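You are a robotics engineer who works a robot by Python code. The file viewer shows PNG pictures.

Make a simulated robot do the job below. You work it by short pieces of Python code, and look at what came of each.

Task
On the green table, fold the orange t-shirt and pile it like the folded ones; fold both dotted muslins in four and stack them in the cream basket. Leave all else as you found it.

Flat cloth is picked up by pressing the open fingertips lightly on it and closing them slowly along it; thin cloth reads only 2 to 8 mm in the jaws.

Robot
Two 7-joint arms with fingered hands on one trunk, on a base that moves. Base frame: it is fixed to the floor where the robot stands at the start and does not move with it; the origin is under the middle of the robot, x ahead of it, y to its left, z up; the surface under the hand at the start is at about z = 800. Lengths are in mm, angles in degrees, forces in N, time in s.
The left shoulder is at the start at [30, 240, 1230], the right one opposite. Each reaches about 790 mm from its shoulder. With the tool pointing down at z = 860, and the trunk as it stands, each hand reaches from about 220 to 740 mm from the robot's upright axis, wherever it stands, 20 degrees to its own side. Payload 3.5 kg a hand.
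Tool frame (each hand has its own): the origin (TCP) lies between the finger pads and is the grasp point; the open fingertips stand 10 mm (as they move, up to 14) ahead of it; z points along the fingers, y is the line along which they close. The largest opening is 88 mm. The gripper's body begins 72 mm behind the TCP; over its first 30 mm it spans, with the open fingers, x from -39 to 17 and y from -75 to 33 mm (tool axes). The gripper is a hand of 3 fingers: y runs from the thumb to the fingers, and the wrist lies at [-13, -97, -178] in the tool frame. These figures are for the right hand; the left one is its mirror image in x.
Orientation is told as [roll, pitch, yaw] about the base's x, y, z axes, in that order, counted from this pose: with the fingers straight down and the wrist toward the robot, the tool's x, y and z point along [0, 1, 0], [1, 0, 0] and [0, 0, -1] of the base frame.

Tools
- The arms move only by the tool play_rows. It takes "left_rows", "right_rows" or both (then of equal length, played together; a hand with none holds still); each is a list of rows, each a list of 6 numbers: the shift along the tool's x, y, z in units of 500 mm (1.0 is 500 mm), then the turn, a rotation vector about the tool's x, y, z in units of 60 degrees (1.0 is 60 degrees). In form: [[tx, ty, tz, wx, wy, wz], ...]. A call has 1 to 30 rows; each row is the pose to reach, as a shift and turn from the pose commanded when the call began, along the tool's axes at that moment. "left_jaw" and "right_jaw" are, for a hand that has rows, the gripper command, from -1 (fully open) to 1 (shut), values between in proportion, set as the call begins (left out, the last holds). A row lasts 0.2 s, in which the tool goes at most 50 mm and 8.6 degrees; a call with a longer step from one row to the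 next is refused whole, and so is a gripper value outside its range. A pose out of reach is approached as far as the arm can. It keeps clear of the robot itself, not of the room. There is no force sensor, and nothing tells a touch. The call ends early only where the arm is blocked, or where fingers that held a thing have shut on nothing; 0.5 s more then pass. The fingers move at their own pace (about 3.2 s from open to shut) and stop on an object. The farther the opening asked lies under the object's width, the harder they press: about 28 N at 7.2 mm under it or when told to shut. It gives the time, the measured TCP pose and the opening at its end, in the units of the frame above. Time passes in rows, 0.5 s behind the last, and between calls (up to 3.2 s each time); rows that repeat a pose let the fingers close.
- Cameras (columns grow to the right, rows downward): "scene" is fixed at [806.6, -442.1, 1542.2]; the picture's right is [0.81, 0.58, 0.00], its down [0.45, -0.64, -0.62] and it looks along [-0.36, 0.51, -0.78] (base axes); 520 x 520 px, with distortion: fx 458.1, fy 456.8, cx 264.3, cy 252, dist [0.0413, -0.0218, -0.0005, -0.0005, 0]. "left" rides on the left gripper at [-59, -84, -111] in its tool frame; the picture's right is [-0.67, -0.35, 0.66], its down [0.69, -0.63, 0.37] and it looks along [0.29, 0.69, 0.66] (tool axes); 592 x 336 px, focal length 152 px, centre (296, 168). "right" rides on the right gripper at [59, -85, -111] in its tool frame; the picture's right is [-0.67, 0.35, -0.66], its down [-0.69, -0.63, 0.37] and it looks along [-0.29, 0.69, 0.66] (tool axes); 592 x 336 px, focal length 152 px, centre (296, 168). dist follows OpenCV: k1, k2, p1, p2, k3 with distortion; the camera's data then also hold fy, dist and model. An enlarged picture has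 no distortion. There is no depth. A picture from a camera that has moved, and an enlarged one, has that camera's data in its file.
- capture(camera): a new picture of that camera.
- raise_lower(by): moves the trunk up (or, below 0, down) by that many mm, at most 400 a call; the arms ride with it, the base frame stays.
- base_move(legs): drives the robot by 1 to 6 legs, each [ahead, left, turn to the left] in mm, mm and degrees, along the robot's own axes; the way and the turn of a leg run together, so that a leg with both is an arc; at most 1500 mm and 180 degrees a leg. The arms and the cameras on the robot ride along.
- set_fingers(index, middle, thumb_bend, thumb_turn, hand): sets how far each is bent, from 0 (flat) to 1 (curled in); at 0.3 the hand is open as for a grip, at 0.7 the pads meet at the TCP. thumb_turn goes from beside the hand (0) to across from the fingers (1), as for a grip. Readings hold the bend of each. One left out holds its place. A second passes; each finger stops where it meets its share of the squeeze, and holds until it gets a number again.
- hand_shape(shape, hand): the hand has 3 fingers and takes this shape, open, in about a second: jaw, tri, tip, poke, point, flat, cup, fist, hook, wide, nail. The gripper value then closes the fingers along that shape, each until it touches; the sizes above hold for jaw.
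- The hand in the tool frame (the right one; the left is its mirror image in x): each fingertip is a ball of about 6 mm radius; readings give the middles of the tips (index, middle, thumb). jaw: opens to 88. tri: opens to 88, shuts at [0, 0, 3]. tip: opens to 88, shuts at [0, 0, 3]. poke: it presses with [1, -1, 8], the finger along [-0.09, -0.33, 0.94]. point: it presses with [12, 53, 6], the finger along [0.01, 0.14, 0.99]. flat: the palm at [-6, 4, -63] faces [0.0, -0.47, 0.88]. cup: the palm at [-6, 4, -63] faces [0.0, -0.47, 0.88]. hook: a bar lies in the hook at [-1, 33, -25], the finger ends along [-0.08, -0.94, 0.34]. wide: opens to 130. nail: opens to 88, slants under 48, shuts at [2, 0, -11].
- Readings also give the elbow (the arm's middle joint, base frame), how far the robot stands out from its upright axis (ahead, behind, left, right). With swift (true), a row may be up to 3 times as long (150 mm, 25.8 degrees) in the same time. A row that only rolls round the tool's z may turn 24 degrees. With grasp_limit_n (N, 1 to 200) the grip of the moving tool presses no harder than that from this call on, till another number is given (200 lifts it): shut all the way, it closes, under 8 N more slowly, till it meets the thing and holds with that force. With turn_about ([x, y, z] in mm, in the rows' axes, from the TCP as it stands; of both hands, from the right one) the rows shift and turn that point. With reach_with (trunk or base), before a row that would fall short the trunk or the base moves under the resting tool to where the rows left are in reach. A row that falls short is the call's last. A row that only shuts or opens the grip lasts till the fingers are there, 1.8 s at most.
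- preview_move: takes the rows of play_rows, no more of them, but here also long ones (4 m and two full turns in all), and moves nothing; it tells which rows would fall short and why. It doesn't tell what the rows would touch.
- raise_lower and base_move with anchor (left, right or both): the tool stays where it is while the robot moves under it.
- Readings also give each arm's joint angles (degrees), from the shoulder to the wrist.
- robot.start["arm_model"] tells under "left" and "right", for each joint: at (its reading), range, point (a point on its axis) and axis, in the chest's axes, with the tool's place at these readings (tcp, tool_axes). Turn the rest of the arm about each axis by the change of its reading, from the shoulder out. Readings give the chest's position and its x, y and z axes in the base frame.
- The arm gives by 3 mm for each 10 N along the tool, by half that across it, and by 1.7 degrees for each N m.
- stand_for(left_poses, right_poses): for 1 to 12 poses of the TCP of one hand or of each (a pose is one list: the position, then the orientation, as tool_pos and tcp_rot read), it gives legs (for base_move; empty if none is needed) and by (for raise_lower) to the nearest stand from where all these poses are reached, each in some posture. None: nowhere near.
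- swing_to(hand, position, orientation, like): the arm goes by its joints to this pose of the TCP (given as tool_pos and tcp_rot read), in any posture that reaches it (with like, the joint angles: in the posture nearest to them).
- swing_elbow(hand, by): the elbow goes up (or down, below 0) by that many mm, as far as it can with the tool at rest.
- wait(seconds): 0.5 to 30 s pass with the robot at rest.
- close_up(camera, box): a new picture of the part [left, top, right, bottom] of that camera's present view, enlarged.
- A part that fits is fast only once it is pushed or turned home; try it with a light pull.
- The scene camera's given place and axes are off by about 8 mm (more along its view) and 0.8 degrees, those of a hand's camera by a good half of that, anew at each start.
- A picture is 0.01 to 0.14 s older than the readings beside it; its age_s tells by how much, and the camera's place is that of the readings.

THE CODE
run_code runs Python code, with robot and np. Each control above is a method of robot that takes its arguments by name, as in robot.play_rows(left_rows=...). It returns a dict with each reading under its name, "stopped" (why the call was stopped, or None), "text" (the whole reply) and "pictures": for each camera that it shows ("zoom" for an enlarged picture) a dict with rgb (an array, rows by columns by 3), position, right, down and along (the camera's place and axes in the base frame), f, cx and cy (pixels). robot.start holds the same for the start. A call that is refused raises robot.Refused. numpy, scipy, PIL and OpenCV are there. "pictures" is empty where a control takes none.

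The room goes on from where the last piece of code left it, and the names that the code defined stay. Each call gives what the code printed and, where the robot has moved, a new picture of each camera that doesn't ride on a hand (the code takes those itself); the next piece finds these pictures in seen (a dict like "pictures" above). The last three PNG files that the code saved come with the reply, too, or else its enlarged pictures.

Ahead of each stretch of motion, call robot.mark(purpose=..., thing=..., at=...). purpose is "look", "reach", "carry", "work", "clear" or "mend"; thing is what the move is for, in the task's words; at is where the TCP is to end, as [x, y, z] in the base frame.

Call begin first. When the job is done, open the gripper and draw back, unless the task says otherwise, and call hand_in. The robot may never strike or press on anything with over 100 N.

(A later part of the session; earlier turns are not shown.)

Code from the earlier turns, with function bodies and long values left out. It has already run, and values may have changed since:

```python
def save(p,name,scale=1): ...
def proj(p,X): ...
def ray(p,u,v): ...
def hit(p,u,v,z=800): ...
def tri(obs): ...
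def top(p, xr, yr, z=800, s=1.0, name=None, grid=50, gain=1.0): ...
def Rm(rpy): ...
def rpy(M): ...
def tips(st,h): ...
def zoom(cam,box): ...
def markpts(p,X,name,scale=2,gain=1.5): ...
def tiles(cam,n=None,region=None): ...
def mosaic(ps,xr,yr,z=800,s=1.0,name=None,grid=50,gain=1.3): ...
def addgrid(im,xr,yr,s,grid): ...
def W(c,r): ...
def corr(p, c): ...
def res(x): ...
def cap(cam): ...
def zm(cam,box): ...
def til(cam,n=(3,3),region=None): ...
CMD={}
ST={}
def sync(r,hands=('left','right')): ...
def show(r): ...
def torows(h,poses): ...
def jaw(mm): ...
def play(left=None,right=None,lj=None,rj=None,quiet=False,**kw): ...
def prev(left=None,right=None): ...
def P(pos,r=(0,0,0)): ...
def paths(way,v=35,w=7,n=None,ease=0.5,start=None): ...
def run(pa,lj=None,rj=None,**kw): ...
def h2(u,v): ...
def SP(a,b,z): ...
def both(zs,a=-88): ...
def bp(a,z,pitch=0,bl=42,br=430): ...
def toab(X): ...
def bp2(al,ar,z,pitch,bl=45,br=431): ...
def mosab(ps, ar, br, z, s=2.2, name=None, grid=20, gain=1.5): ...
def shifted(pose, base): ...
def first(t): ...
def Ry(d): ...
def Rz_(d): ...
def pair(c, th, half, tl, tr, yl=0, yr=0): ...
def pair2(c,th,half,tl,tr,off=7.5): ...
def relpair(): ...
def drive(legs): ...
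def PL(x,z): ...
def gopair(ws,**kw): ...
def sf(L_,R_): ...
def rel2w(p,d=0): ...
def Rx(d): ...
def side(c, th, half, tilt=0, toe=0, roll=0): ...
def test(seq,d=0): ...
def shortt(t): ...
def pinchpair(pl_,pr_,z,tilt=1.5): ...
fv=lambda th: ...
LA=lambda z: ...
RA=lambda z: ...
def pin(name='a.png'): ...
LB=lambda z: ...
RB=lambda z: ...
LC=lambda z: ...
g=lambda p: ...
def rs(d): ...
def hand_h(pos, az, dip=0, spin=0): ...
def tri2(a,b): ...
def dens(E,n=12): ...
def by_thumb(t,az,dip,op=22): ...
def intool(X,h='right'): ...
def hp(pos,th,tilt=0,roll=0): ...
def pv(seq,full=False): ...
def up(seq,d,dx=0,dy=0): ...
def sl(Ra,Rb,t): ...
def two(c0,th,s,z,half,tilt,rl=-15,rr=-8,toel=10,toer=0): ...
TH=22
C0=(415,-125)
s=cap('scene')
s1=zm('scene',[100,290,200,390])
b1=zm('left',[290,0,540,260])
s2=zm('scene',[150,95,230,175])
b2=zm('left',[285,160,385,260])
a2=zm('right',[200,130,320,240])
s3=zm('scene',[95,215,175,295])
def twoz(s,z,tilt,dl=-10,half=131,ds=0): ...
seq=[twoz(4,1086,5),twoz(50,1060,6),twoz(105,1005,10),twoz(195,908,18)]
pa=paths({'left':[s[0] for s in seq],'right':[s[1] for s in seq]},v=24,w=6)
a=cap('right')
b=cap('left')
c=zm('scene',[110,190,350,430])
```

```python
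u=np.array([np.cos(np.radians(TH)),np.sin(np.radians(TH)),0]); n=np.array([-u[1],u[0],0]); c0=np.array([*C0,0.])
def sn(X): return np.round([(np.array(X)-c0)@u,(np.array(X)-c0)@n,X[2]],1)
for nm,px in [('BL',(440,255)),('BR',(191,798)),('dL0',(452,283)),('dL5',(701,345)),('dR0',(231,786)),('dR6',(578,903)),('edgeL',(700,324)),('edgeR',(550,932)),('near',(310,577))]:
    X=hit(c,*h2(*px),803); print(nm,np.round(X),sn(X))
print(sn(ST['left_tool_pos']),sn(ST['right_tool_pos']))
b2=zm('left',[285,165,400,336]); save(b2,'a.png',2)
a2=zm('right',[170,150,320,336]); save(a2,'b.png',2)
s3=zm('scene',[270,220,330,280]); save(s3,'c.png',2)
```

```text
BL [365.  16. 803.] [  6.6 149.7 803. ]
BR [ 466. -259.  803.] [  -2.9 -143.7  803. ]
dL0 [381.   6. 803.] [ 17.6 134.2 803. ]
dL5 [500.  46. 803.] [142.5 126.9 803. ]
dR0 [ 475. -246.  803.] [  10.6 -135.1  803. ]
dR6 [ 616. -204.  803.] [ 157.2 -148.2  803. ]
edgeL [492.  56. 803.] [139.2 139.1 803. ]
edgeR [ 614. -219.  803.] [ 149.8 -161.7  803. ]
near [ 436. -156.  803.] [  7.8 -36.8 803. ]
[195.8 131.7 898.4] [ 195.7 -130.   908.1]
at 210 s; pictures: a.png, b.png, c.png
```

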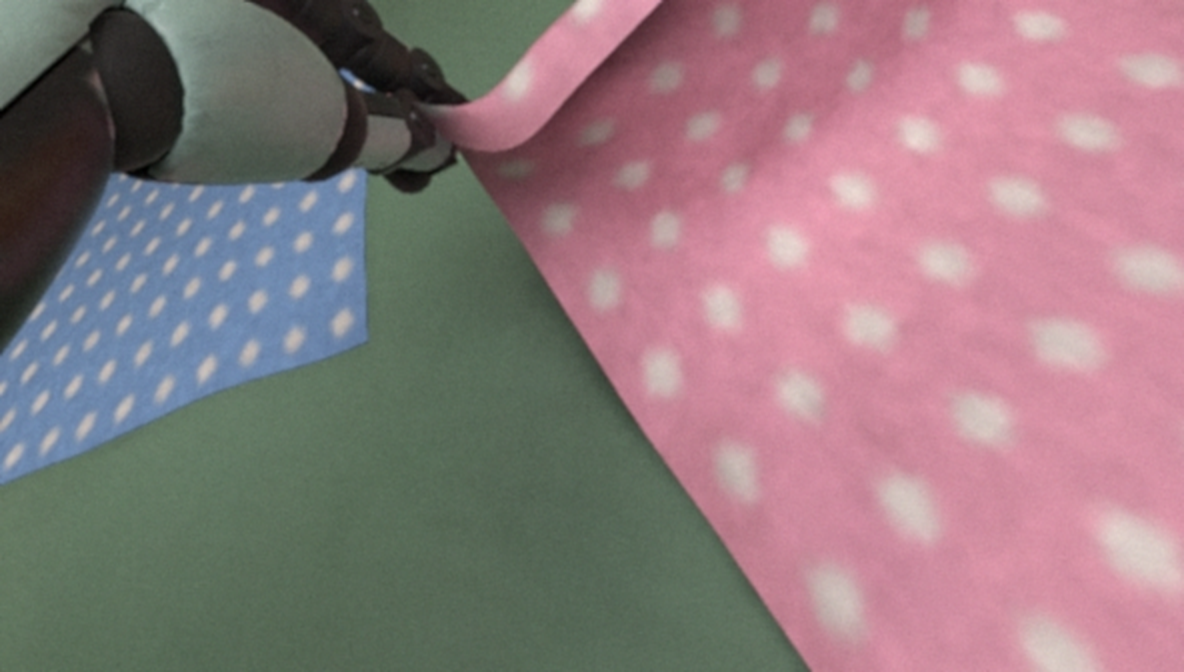

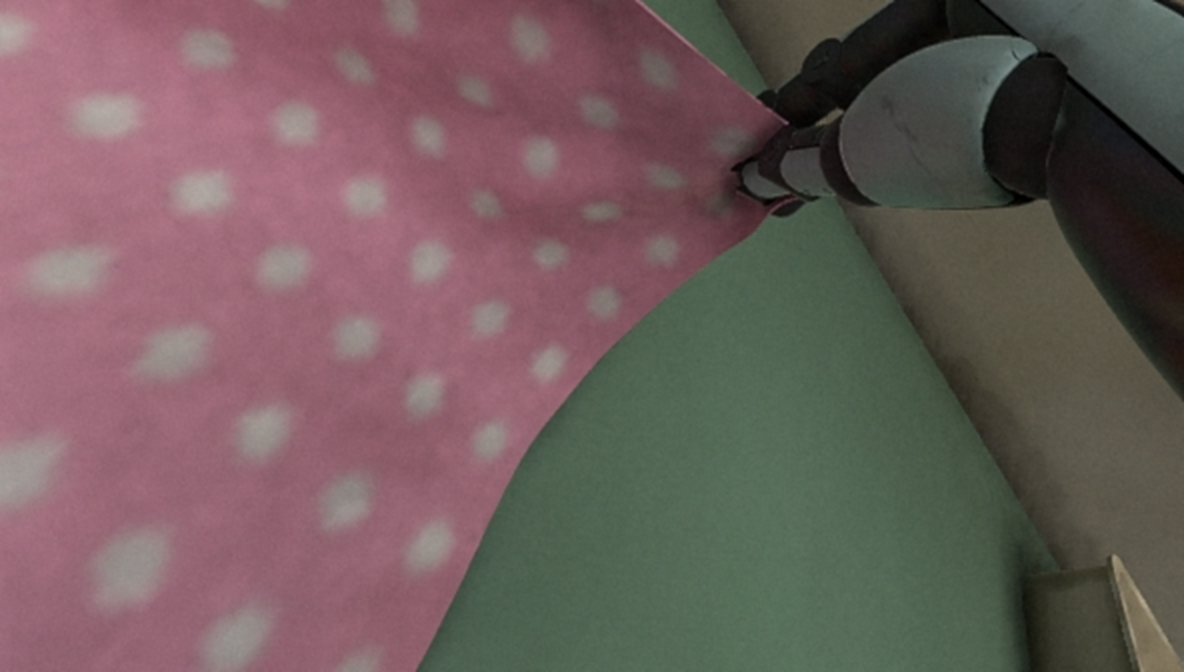

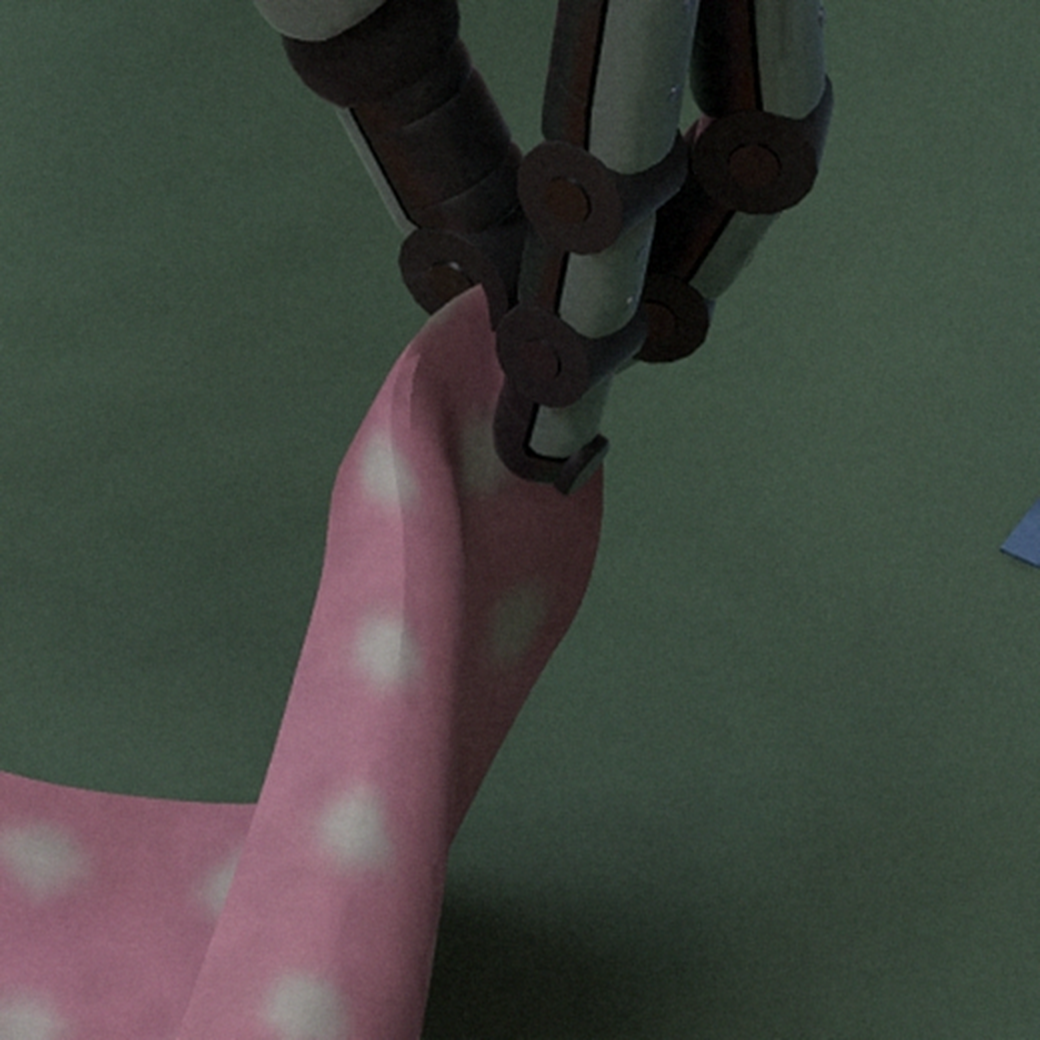

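```python
def at_(s,nn,z): return c0+s*u+nn*n+np.array([0,0,z])
def lr(L_,R_,tilt,yl=12,yr=20,rl=-15,rr=-8): return (hp(at_(*L_),yl,tilt,rl),hp(at_(*R_),yr,tilt,rr))
seq=[lr((135,132,905),(128,-132,914),22),lr((78,134,875),(62,-131,882),25,rr=-5),lr((43,135,823),(22,-129,823),26,rl=-12,rr=-2)]
for k,cam in ((0,(-59,-84,-111)),(1,(59,-85,-111))): print(seq[-1][k][0]+seq[-1][k][1]@np.array(cam))
pa=paths({'left':[s[0] for s in seq],'right':[s[1] for s in seq]},v=20,w=6)
t=str(prev(**pa)); print(len(pa['left']),t[:200])
if t.startswith('every'):
    robot.mark(purpose='work',thing='pink dotted muslin',at=[round(float(v)) for v in seq[-1][1][0]])
    r=run(pa)
    a=cap('right'); save(a,'a.png',2)
    b=cap('left'); save(b,'b.png',2)
    c=zm('scene',[110,190,350,430]); save(c,'c.png',2)
```

```text
[285.83 -44.31 894.79]
[ 345.59 -219.77  883.59]
13 every row is in reach
left fingertips at the last pose, as now bent (base frame): [[410.0, 12.0, 822.0], [403.0, 27.0, 818.0], [406.0, 19.0, 820.0]]
right fingertips at the last pose, as now bent (bas
t 212.9 stopped: None base [-18.3, 29.8, 0.6]
  left [404.8, 17.5, 823.0] [-12.0, -26.0, 12.1] open 0.0 err [0.5  1.22 0.  ]
  right [483.5, -235.8, 823.6] [-2.1, -25.8, 20.0] open 0.0 err [-0.22  0.57  0.6 ]
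at 213 s; pictures: scene, a.png, b.png, c.png
```

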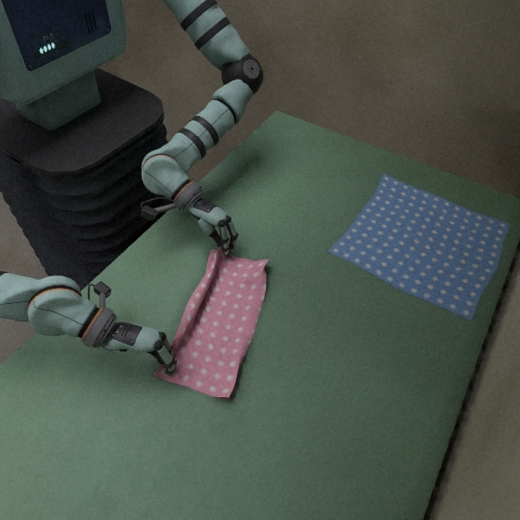

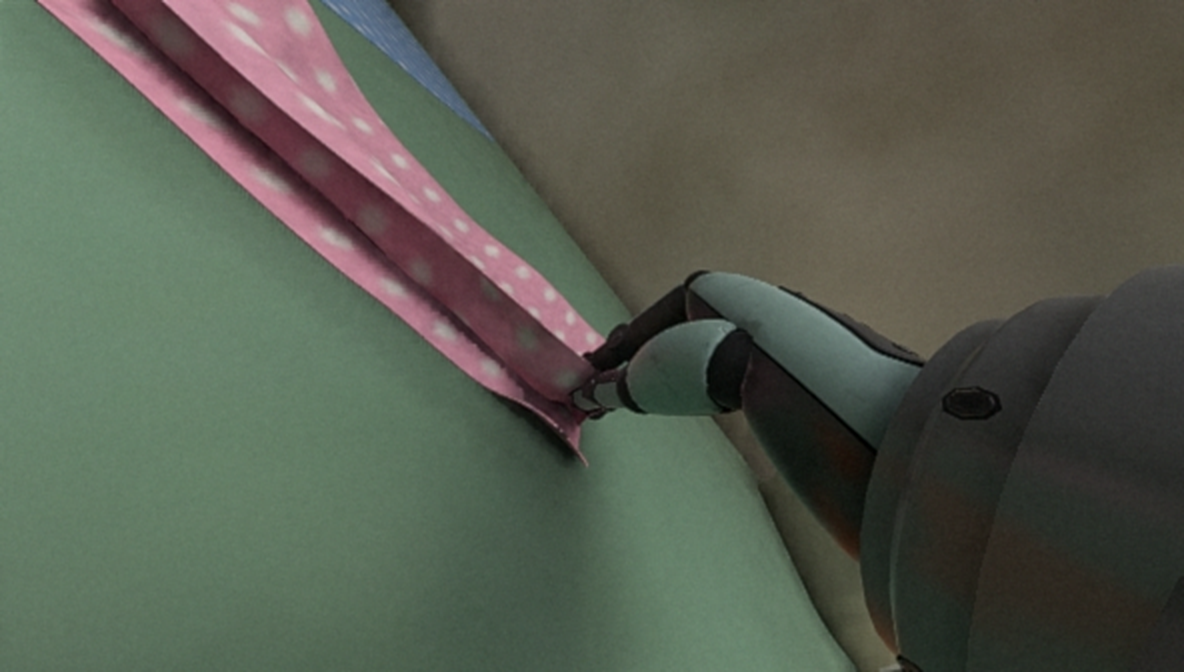

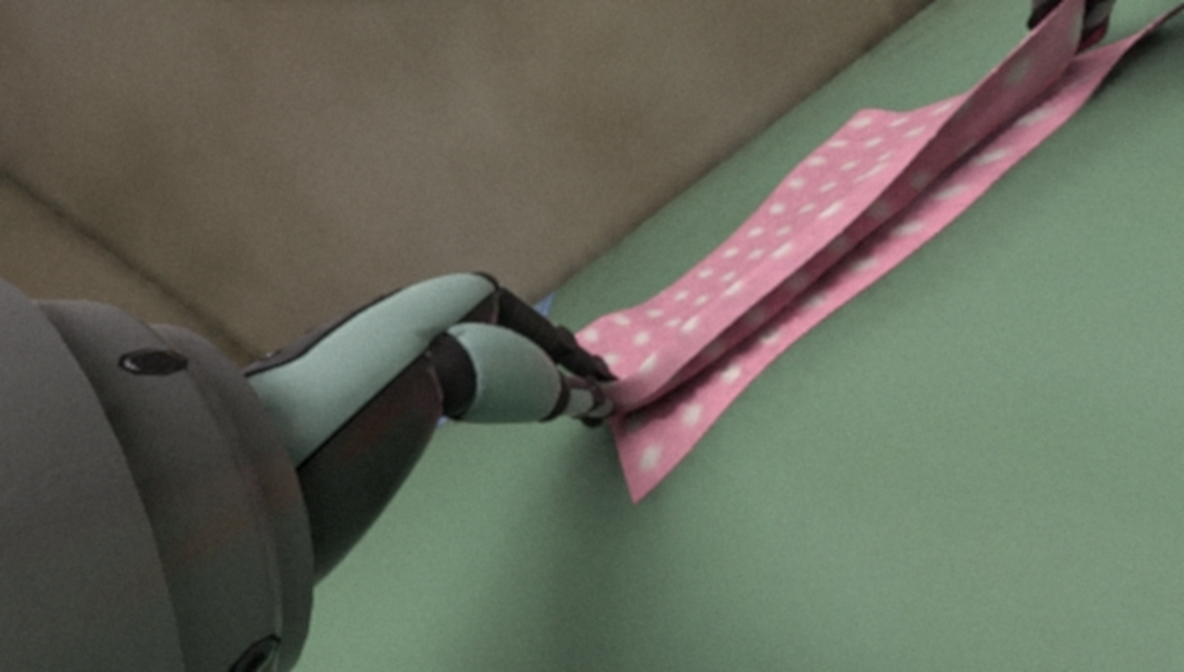

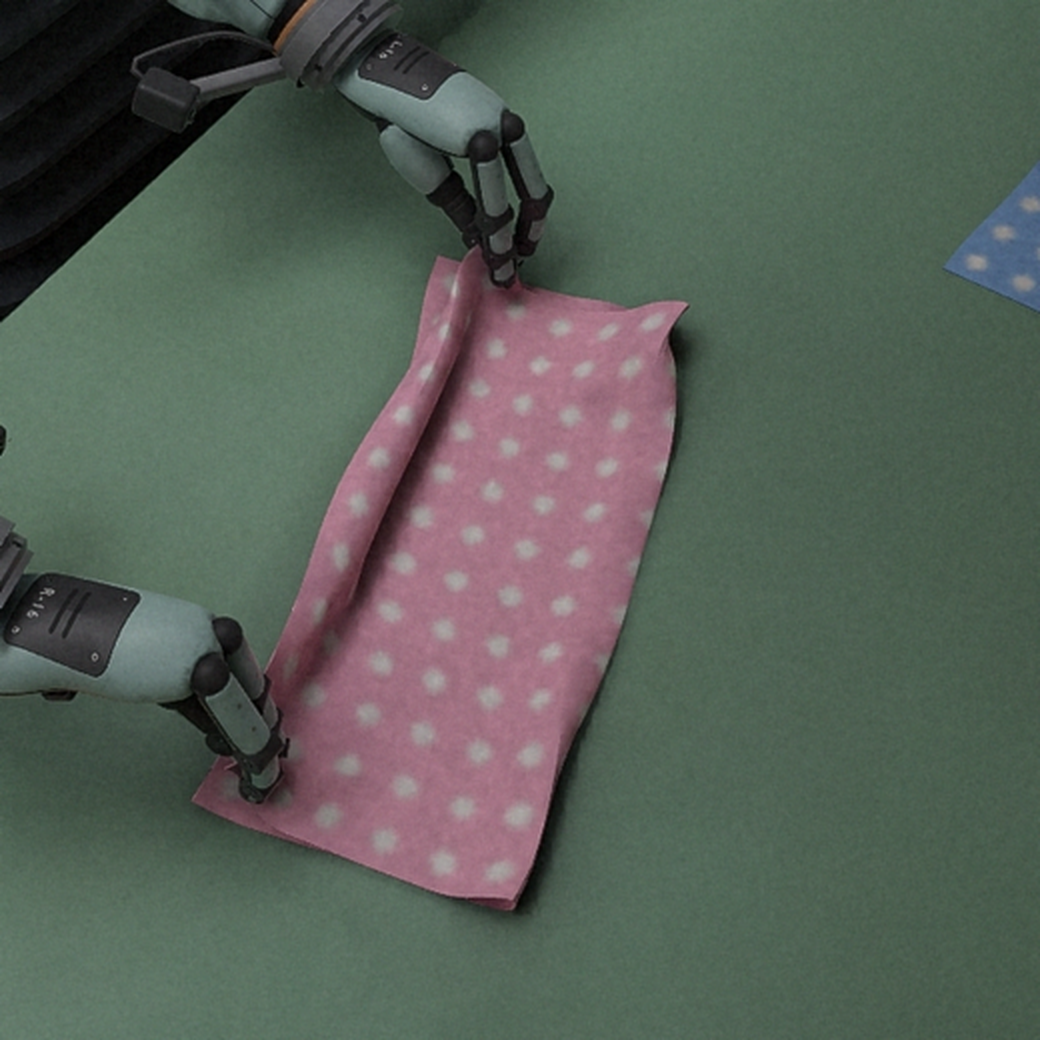

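```python
for nm,pxs in [('col0',[(515,311),(560,328),(609,331),(652,322)]),('col1',[(497,349),(540,365),(584,369),(630,367)]),('col5',[(422,516),(472,535),(527,549),(580,557)]),('col8',[(380,662),(434,682),(490,696),(541,698)]),('col10',[(347,764),(404,787),(462,807),(518,815)]),('col11',[(327,816),(385,840),(442,862),(498,872)])]:
    print(nm,[tuple(sn(hit(c,*h2(*p),808))[:2]) for p in pxs])
for p in [(440,255),(191,798),(688,304),(515,908),(630,590)]: print(sn(hit(c,*h2(*p),804)))
```

```text
col0 [(np.float64(53.2), np.float64(121.3)), (np.float64(76.6), np.float64(116.7)), (np.float64(99.4), np.float64(120.6)), (np.float64(117.7), np.float64(130.8))]
col1 [(np.float64(51.5), np.float64(97.5)), (np.float64(73.4), np.float64(93.4)), (np.float64(93.8), np.float64(96.1)), (np.float64(114.2), np.float64(102.5))]
col5 [(np.float64(46.2), np.float64(1.3)), (np.float64(70.2), np.float64(-2.7)), (np.float64(95.2), np.float64(-3.7)), (np.float64(118.5), np.float64(-2.0))]
col8 [(np.float64(51.5), np.float64(-70.8)), (np.float64(75.9), np.float64(-74.2)), (np.float64(100.1), np.float64(-74.7)), (np.float64(120.5), np.float64(-70.5))]
col10 [(np.float64(53.5), np.float64(-117.2)), (np.float64(78.6), np.float64(-121.1)), (np.float64(103.3), np.float64(-123.6)), (np.float64(125.6), np.float64(-121.5))]
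col11 [(np.float64(53.2), np.float64(-139.9)), (np.float64(78.4), np.float64(-143.8)), (np.float64(102.6), np.float64(-147.0)), (np.float64(124.7), np.float64(-145.7))]
[  6.9 148.9 804. ]
[  -2.5 -144.1  804. ]
[131.1 148.8 804. ]
[ 134.4 -156.3  804. ]
[142.8 -10.3 804. ]
at 213 s; pictures: none, as the robot has not moved
```

```python
seq=[lr((85,135,868),(62,-129,872),24,rl=-12,rr=-2),lr((122,135,895),(102,-129,903),24,rl=-12,rr=-2)]
pa1=paths({'left':[s[0] for s in seq],'right':[s[1] for s in seq]},v=24,w=6)
seq2=[lr((92,137,868),(68,-129,873),25,rl=-12,rr=-2),lr((59,138,823),(31,-128,823),26,rl=-12,rr=-2)]
pa2=paths({'left':[s[0] for s in seq2],'right':[s[1] for s in seq2]},v=20,w=6,start={'left':seq[-1][0],'right':seq[-1][1]})
pa={k:list(pa1[k])+list(pa2[k]) for k in pa1}
print([tuple(sn(p[0])) for p in pa['left']])
t=str(prev(**pa)); print(len(pa['left']),t[:60])
if t.startswith('every'):
    robot.mark(purpose='work',thing='pink dotted muslin',at=[round(float(v)) for v in seq2[-1][1][0]])
    r=run(pa)
    c=zm('scene',[110,190,350,430]); save(c,'c.png',2)
```

```text
[(np.float64(51.7), np.float64(135.0), np.float64(833.8)), (np.float64(64.8), np.float64(135.0), np.float64(848.6)), (np.float64(80.6), np.float64(135.0), np.float64(864.1)), (np.float64(97.0), np.float64(135.0), np.float64(877.8)), (np.float64(111.7), np.float64(135.0), np.float64(888.5)), (np.float64(122.0), np.float64(135.0), np.float64(895.0)), (np.float64(114.5), np.float64(135.6), np.float64(889.1)), (np.float64(104.1), np.float64(136.3), np.float64(880.1)), (np.float64(92.7), np.float64(137.0), np.float64(868.7)), (np.float64(81.6), np.float64(137.5), np.float64(855.9)), (np.float64(71.7), np.float64(137.8), np.float64(842.9)), (np.float64(64.0), np.float64(138.0), np.float64(831.4)), (np.float64(59.0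), np.float64(138.0), np.float64(823.0))]
13 every row is in reach
left fingertips at the last pose, as n
t 216.3 stopped: None base [-18.3, 29.8, 0.6]
  left [418.2, 25.7, 823.0] [-12.0, -25.7, 12.3] open 0.0 err [0.19 0.65 0.  ]
  right [491.7, -231.3, 823.0] [-2.0, -26.0, 19.9] open 0.0 err [0.01 0.77 0.  ]
at 216 s; pictures: scene, c.png
```

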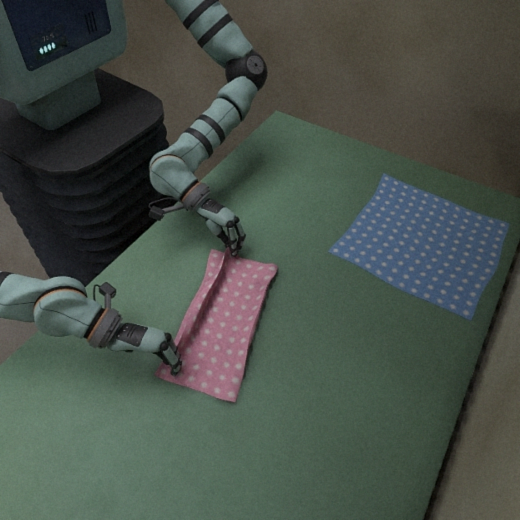

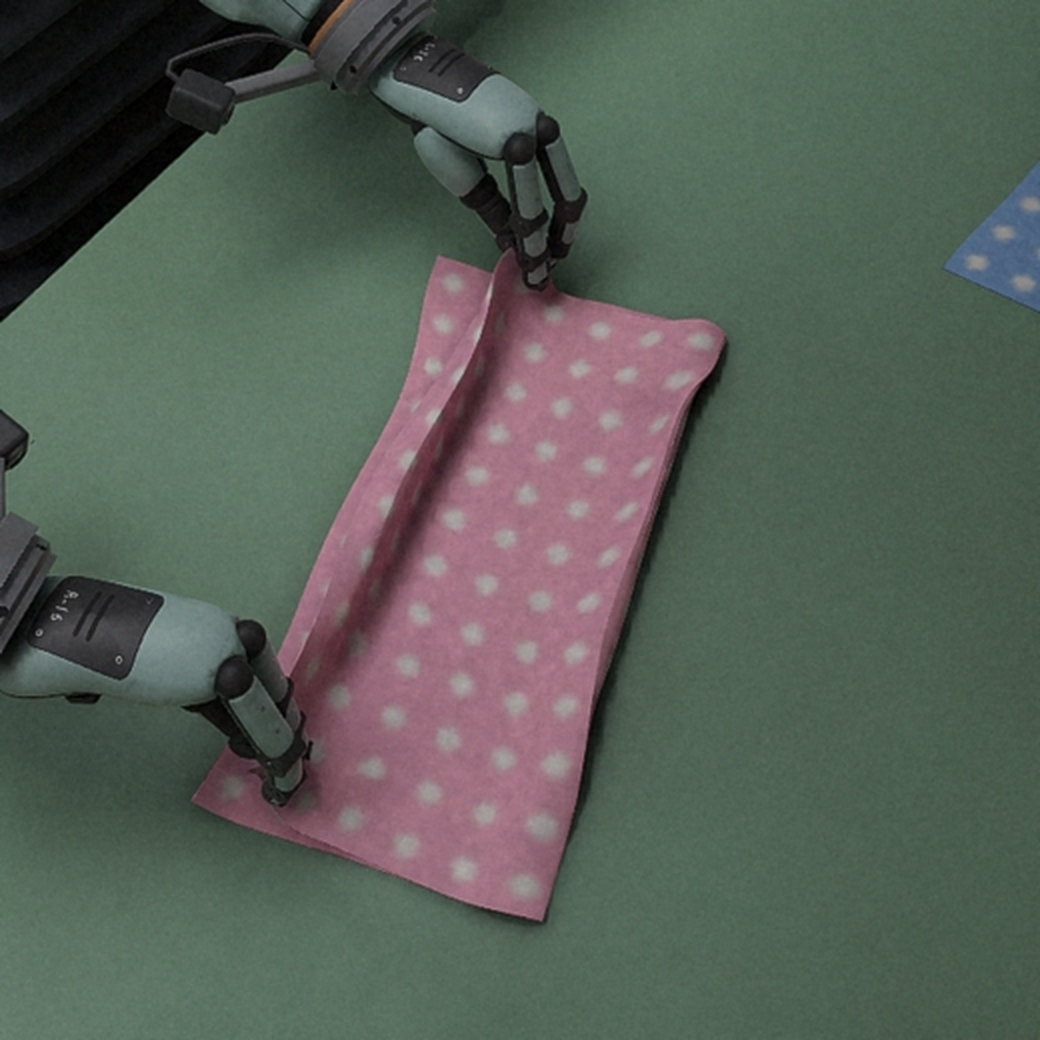

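```python
seq=[lr((50,139,827),(23,-129,827),24,rl=-12,rr=-2),lr((36,141,834),(9,-131,834),22,rl=-11,rr=-2),lr((18,143,852),(-8,-133,852),18,rl=-9,rr=-2),lr((5,140,925),(-15,-133,925),8,yl=5,yr=8,rl=-5,rr=0)]
pa1=paths({'left':[s[0] for s in seq[:2]],'right':[s[1] for s in seq[:2]]},n=6,ease=0)
pa2=paths({'left':[s[0] for s in seq[2:]],'right':[s[1] for s in seq[2:]]},v=20,start={'left':seq[1][0],'right':seq[1][1]})
pa={k:list(pa1[k])+list(pa2[k]) for k in pa1}
print([tuple(float(x) for x in sn(p[0])) for p in pa['left']])
t=str(prev(**pa)); print(len(pa['left']),t[:60])
if t.startswith('every'):
    robot.mark(purpose='clear',thing='pink dotted muslin',at=[round(float(v)) for v in seq[-1][1][0]])
    r=run(pa,lj=jaw(70),rj=jaw(70))
    c=zm('scene',[110,190,350,430]); save(c,'c.png',2)
```

```text
[(55.1, 138.4, 824.7), (51.3, 138.8, 826.4), (47.4, 139.3, 828.2), (43.6, 139.9, 830.1), (39.8, 140.4, 832.0), (36.0, 141.0, 834.0), (25.9, 142.4, 841.9), (16.8, 142.9, 855.2), (11.5, 142.1, 872.8), (7.5, 141.2, 892.4), (5.5, 140.5, 911.1), (5.0, 140.0, 925.0)]
12 every row is in reach
left fingertips at the last pose, as n
t 219.9 stopped: None base [-18.3, 29.8, 0.6]
  left [368.1, 7.6, 925.4] [-5.1, -7.9, 5.2] open 75.2 err [0.91 0.92 0.4 ]
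  right [451.1, -252.4, 925.1] [0.1, -8.1, 8.0] open 72.9 err [0.19 1.53 0.1 ]
at 220 s; pictures: scene, c.png
```

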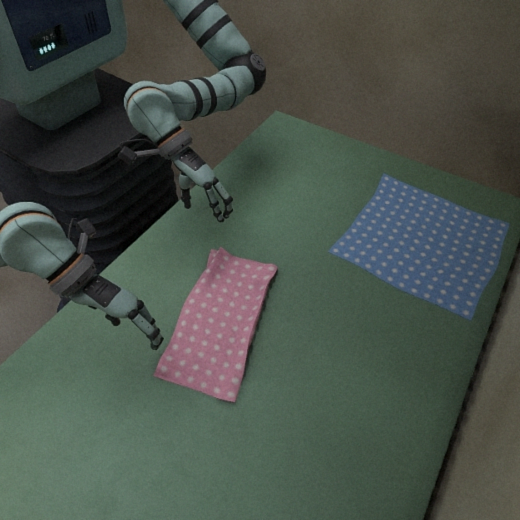

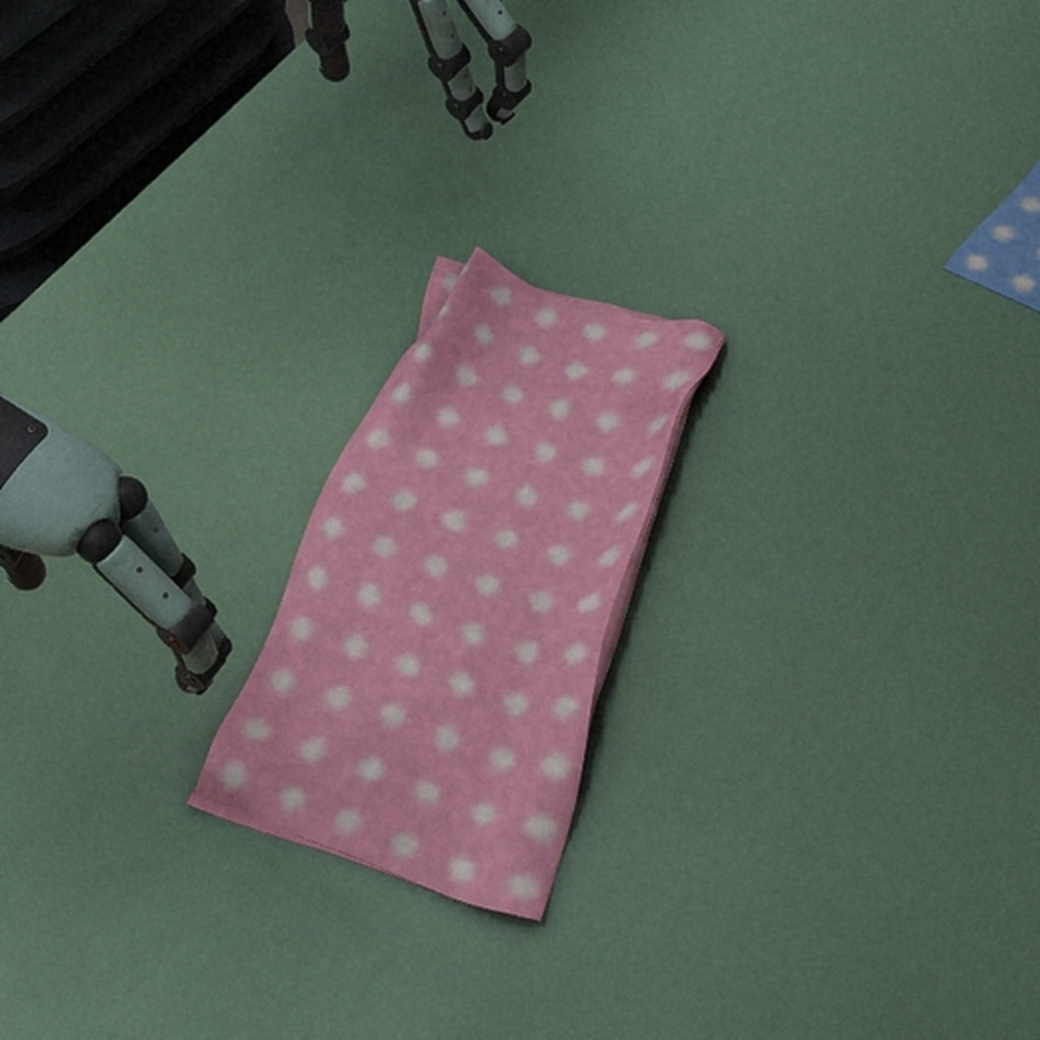

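```python
a=cap('right'); b=cap('left'); save(b,'b.png',2)
m=mosaic([c],(330,660),(-300,100),z=806,s=2.5,name='m.png',grid=50)
for nm,p in [('NL',(438,256)),('NR',(189,802)),('FL',(724,335)),('FR',(541,920)),('c5r0',(331,527)),('c6r0',(316,577)),('c5r1',(384,546)),('c6r1',(369,595)),('c5r4',(559,554)),('c6r4',(540,601)),('x',(507,538)),('y',(487,583))]:
    X=hit(c,*h2(*p),806); print(nm,np.round(X),sn(X))
print(ST['left_joint angles'],ST['right_joint angles'],ST['left_fingertips'],ST['right_fingertips'])
```

```text
NL [366.  13. 806.] [  6.8 146.5 806. ]
NR [ 468. -262.  806.] [  -2.  -146.6  806. ]
FL [506.  55. 806.] [152.1 133.1 806. ]
FR [ 610. -218.  806.] [ 145.6 -159.2  806. ]
c5r0 [ 428. -133.  806.] [  9.  -12.5 806. ]
c6r0 [ 440. -156.  806.] [ 11.3 -37.8 806. ]
c5r1 [ 453. -127.  806.] [ 34.4 -16.1 806. ]
c6r1 [ 464. -149.  806.] [ 36.1 -40.7 806. ]
c5r4 [517. -86. 806.] [108.9  -1.6 806. ]
c6r4 [ 524. -109.  806.] [107.3 -25.9 806. ]
x [493. -93. 806.] [ 84.9   0.7 806. ]
y [ 501. -115.  806.] [ 83.  -22.9 806. ]
[47.3, 17.9, -67.6, 116.0, 49.0, -129.4, 134.3] [16.3, 57.7, -23.7, 118.0, 50.6, -70.2, 58.8] [[-5.0, 37.7, 4.6], [8.3, 41.2, 3.3], [0.5, -42.2, 2.8]] [[4.8, 37.7, 5.6], [-9.9, 40.6, 3.6], [0.6, -41.6, 2.0]]
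at 220 s; pictures: b.png, m.png
```

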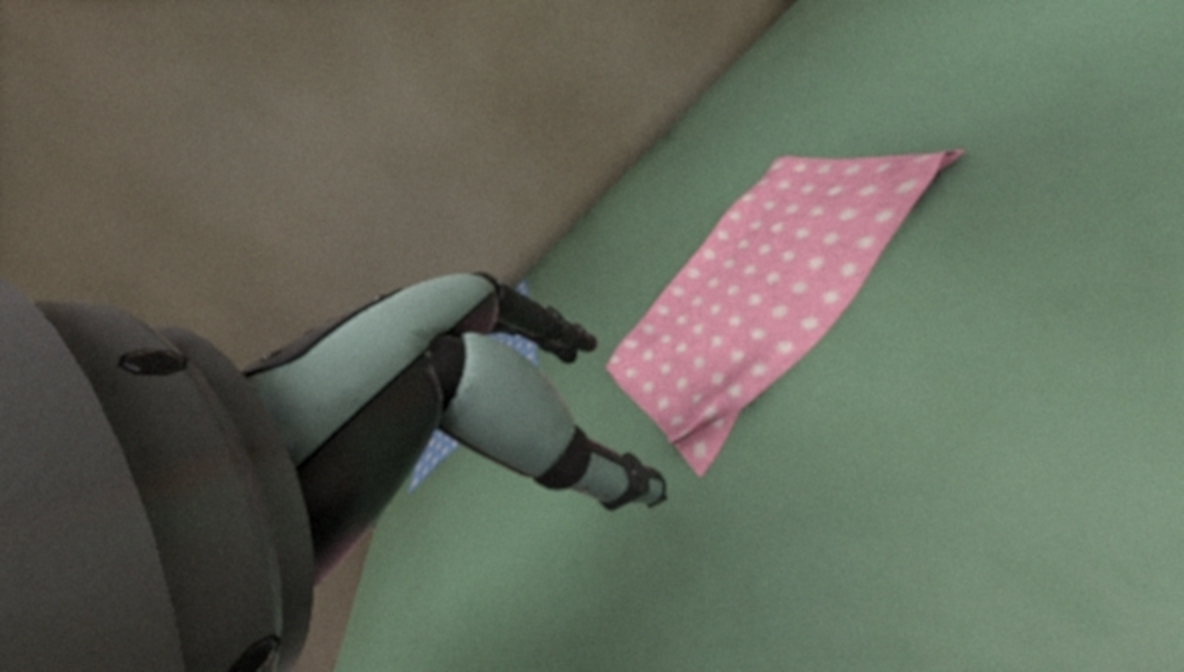

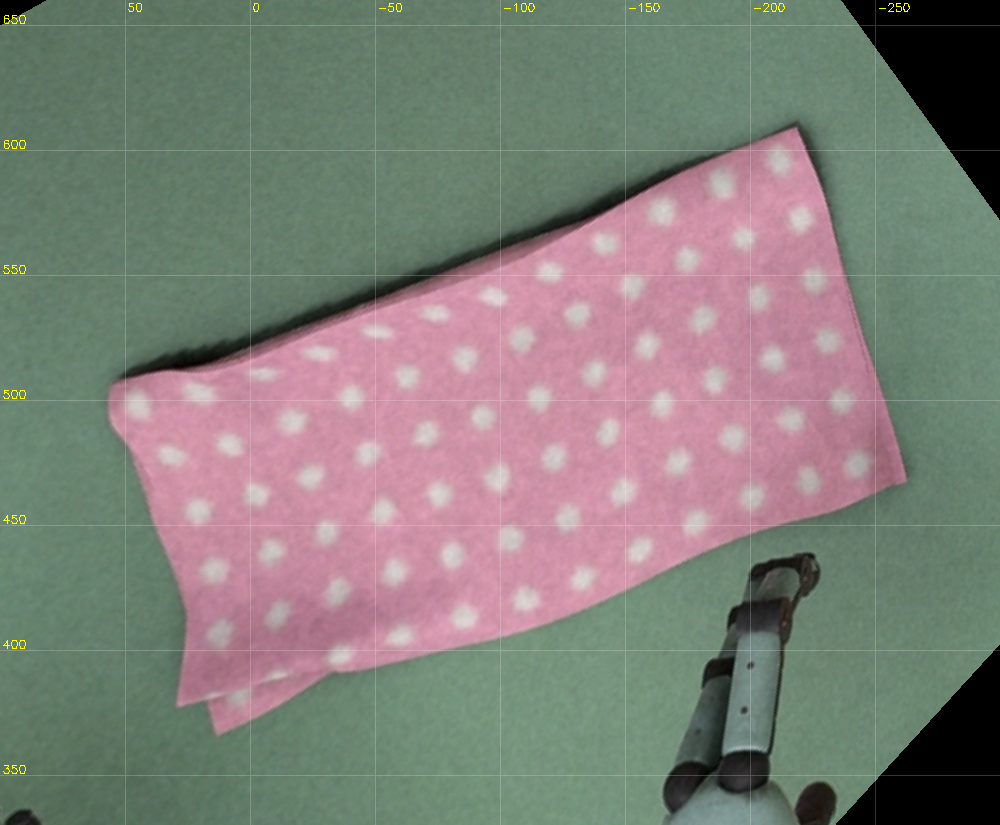

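```python
print(ST['left_elbow'],ST['right_elbow'],ST['robot x, y, heading'])
def virt(seq,bx,by,bh,d):
    x0,y0,h0=ST['robot x, y, heading']
    Rv=Rz_(h0-bh)
    return [tuple((np.array([x0,y0,0])+Rv@(p-np.array([bx,by,0]))+[0,0,d],Rv@R) for p,R in s) for s in seq]
cc=np.array([482,-104.]); T2=-73.5
def pinseq(cc,T2,half=56):
    return [side((cc[0]-20,cc[1],900),T2*0.55,85,0,4,4),side((*cc,850),T2,half,0,9,9),side((*cc,809),T2,half,0,9,9),side((*cc,880),T2,half,0,9,9),side((*cc,965),T2*0.8,half,5,9,9),side((cc[0]+20,cc[1]+20,1000),T2*0.3,half,10,9,9)]
for bx,by,bh,d in [(-18,30,0.6,0),(-18,30,0.6,90),(32,30,0.6,0),(32,30,0.6,50),(32,30,0.6,90),(30,70,0.6,0),(30,70,0.6,50),(30,70,0.6,90),(15,30,-10,0),(15,30,-10,50),(15,30,-10,90),(15,70,-10,50),(15,70,-10,90),(32,0,0.6,0),(32,-40,0.6,0)]:
    print((bx,by,bh,d),pv(virt(pinseq(cc,T2),bx,by,bh,d)))
```

```text
[239.0, 307.0, 1028.0] [101.0, -452.0, 1071.0] [-18.3, 29.8, 0.6]
(-18, 30, 0.6, 0) L 2, 3, 4 the arm is stretched 25.0
(-18, 30, 0.6, 90) L 2, 3, 4 the arm is stretched 9.0
(32, 30, 0.6, 0) L 3 the arm is stretched 36.0
(32, 30, 0.6, 50) R 5 the arm would meet the robot 18.0
(32, 30, 0.6, 90) R 4, 5, 6 the arm would meet the robot 24.0
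(30, 70, 0.6, 0) L 2, 3, 4 the arm is stretched 11.0
(30, 70, 0.6, 50) L 3 the arm is stretched 38.0
(30, 70, 0.6, 90) L 3 the arm is stretched 6.0 | R 5 the arm would meet the robot 82.0
(15, 30, -10, 0) OK
(15, 30, -10, 50) OK
(15, 30, -10, 90) R 4, 5 the arm would meet the robot 9.0
(15, 70, -10, 50) OK
(15, 70, -10, 90) OK
(32, 0, 0.6, 0) L 3 the arm is stretched 6.0
(32, -40, 0.6, 0) OK
at 220 s; pictures: scene
```

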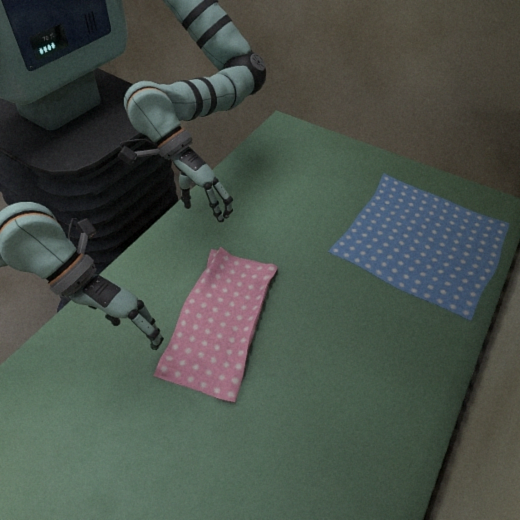

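```python
T2=-73.5
yv=np.array([np.cos(np.radians(T2)),np.sin(np.radians(T2))])
cc=np.array([482,-105.5])+6*yv; print(cc)
def pinseq(cc,T2,half=56,z=806):
    return [side((cc[0]-20,cc[1],900),T2*0.55,85,0,4,4),side((*cc,850),T2,half,0,9,9),side((*cc,z),T2,half,0,9,9),side((*cc,880),T2,half,0,9,9),side((*cc,965),T2*0.8,half,5,9,9),side((cc[0]+20,cc[1]+20,1000),T2*0.3,half,10,9,9)]
for by in (-40,-60,-80,-100,-130):
    print(by,[ (bx,bh,pv(virt(pinseq(cc,T2),bx,by,bh,0))) for bx,bh in ((24,0.6),(32,0.6),(36,3.0),(20,-4))])
```

```text
[ 483.7  -111.25]
-40 [(24, 0.6, 'OK'), (32, 0.6, 'OK'), (36, 3.0, 'OK'), (20, -4, 'OK')]
-60 [(24, 0.6, 'OK'), (32, 0.6, 'R 5 the arm would meet the robot 8.0'), (36, 3.0, 'R 5 the arm would meet the robot 22.0'), (20, -4, 'OK')]
-80 [(24, 0.6, 'R 5 the arm would meet the robot 50.0'), (32, 0.6, 'R 5 the arm would meet the robot 78.0'), (36, 3.0, 'R 5 the arm would meet the robot 85.0'), (20, -4, 'OK')]
-100 [(24, 0.6, 'R 4, 5 the arm would meet the robot 8.0'), (32, 0.6, 'R 4, 5 the arm would meet the robot 17.0'), (36, 3.0, 'R 4, 5 the arm would meet the robot 22.0'), (20, -4, 'R 5 the arm would meet the robot 57.0')]
-130 [(24, 0.6, 'R 2, 4, 5 the arm would meet the robot 5.0'), (32, 0.6, 'R 2, 4, 5, 6 the arm would meet the robot 8.0'), (36, 3.0, 'R 2, 4, 5, 6 the arm would meet the robot 15.0'), (20, -4, 'R 2, 4, 5 the arm would meet the robot 4.0')]
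at 220 s; pictures: scene
```

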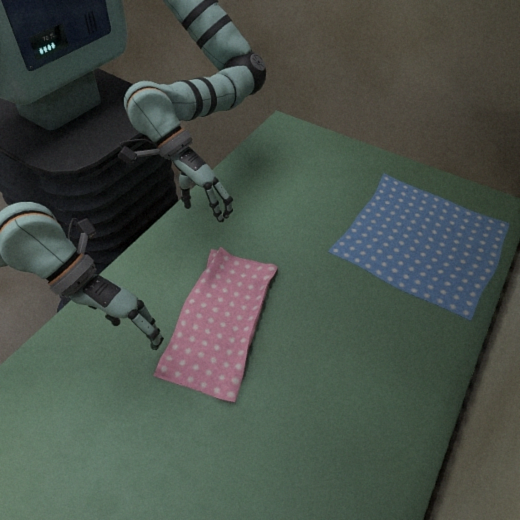

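```python
tg=side((*cc,808),T2,56,0,9,9)
robot.mark(purpose='reach',thing='pink dotted muslin',at=[round(float(v)) for v in tg[1][0]])
r=drive([[41,-75,-2.5]]); sync(r)
print(ST['robot x, y, heading'],CMD['left'][0],CMD['right'][0])
seq=[side((cc[0]-10,cc[1]-25,905),T2*0.4,95,3,4,4),side((cc[0],cc[1]-3,872),T2*0.88,62,0,9,9),side((*cc,838),T2,56,0,9,9)]
pa=paths({'left':[s[0] for s in seq],'right':[s[1] for s in seq]},v=35,w=7.5)
def cams(L_,R_): return L_[0]+L_[1]@np.array([-59,-84,-111.]),R_[0]+R_[1]@np.array([59,-85,-111.])
print([int(np.linalg.norm(np.subtract(*cams(l,r_)))) for l,r_ in zip(pa['left'],pa['right'])])
t=str(prev(**pa)); print(len(pa['left']),t[:300])
```

```text
t 221.6 stopped: None base [19.7, -44.4, -1.8]
  left [408.4, -83.3, 925.2] [-5.1, -7.9, 2.8] open 75.2 err [4.52 0.34 0.2 ]
  right [480.5, -346.7, 924.6] [0.2, -8.1, 5.6] open 72.9 err [ 3.88  0.83 -0.4 ]
[19.7, -44.4, -1.8] [408.4 -83.3 925.2] [ 480.5 -346.7  924.6]
[158, 142, 127, 116, 109, 101, 93, 86, 79, 74, 71, 69, 62, 57]
14 every row is in reach
left fingertips at the last pose, as now bent (base frame): [[536.0, -133.0, 834.0], [551.0, -134.0, 834.0], [531.0, -53.0, 835.0]]
right fingertips at the last pose, as now bent (base frame): [[451.0, -159.0, 834.0], [439.0, -168.0, 833.0], [412.0, -89.0, 836.0]]
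at 222 s; pictures: scene
```

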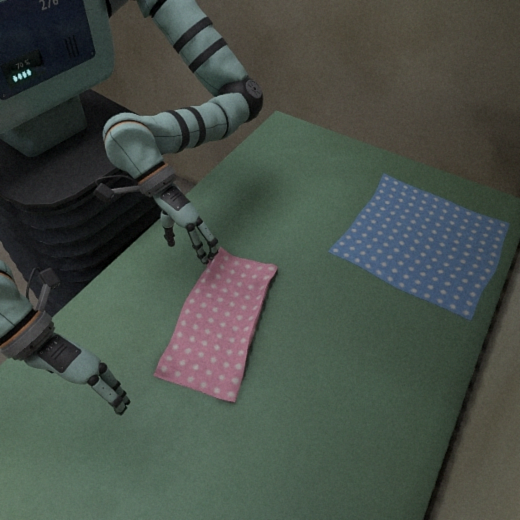

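```python
r=run(pa)
print(tips(ST,'left'),tips(ST,'right'),ST['left_elbow'],ST['right_elbow'])
c=zm('scene',[110,190,350,430]); save(c,'c.png',2)
a=cap('right'); b=cap('left'); save(a,'a.png',2); save(b,'b.png',2)
```

```text
t 225.6 stopped: None base [19.6, -44.1, -1.8]
  left [537.5, -93.6, 838.2] [-9.2, 0.0, -82.4] open 75.2 err [0.1  1.75 0.2 ]
  right [429.7, -126.4, 838.1] [8.9, -0.3, -64.5] open 72.9 err [-0.31  0.76  0.1 ]
[[ 536.86 -131.72  834.46]
 [ 550.55 -133.42  833.62]
 [ 531.96  -51.76  835.36]] [[ 451.   -158.04  833.51]
 [ 438.86 -167.04  833.22]
 [ 412.61  -88.47  836.  ]] [346.1, 174.0, 1104.0] [146.0, -247.0, 946.0]
at 226 s; pictures: scene, c.png, a.png, b.png
```

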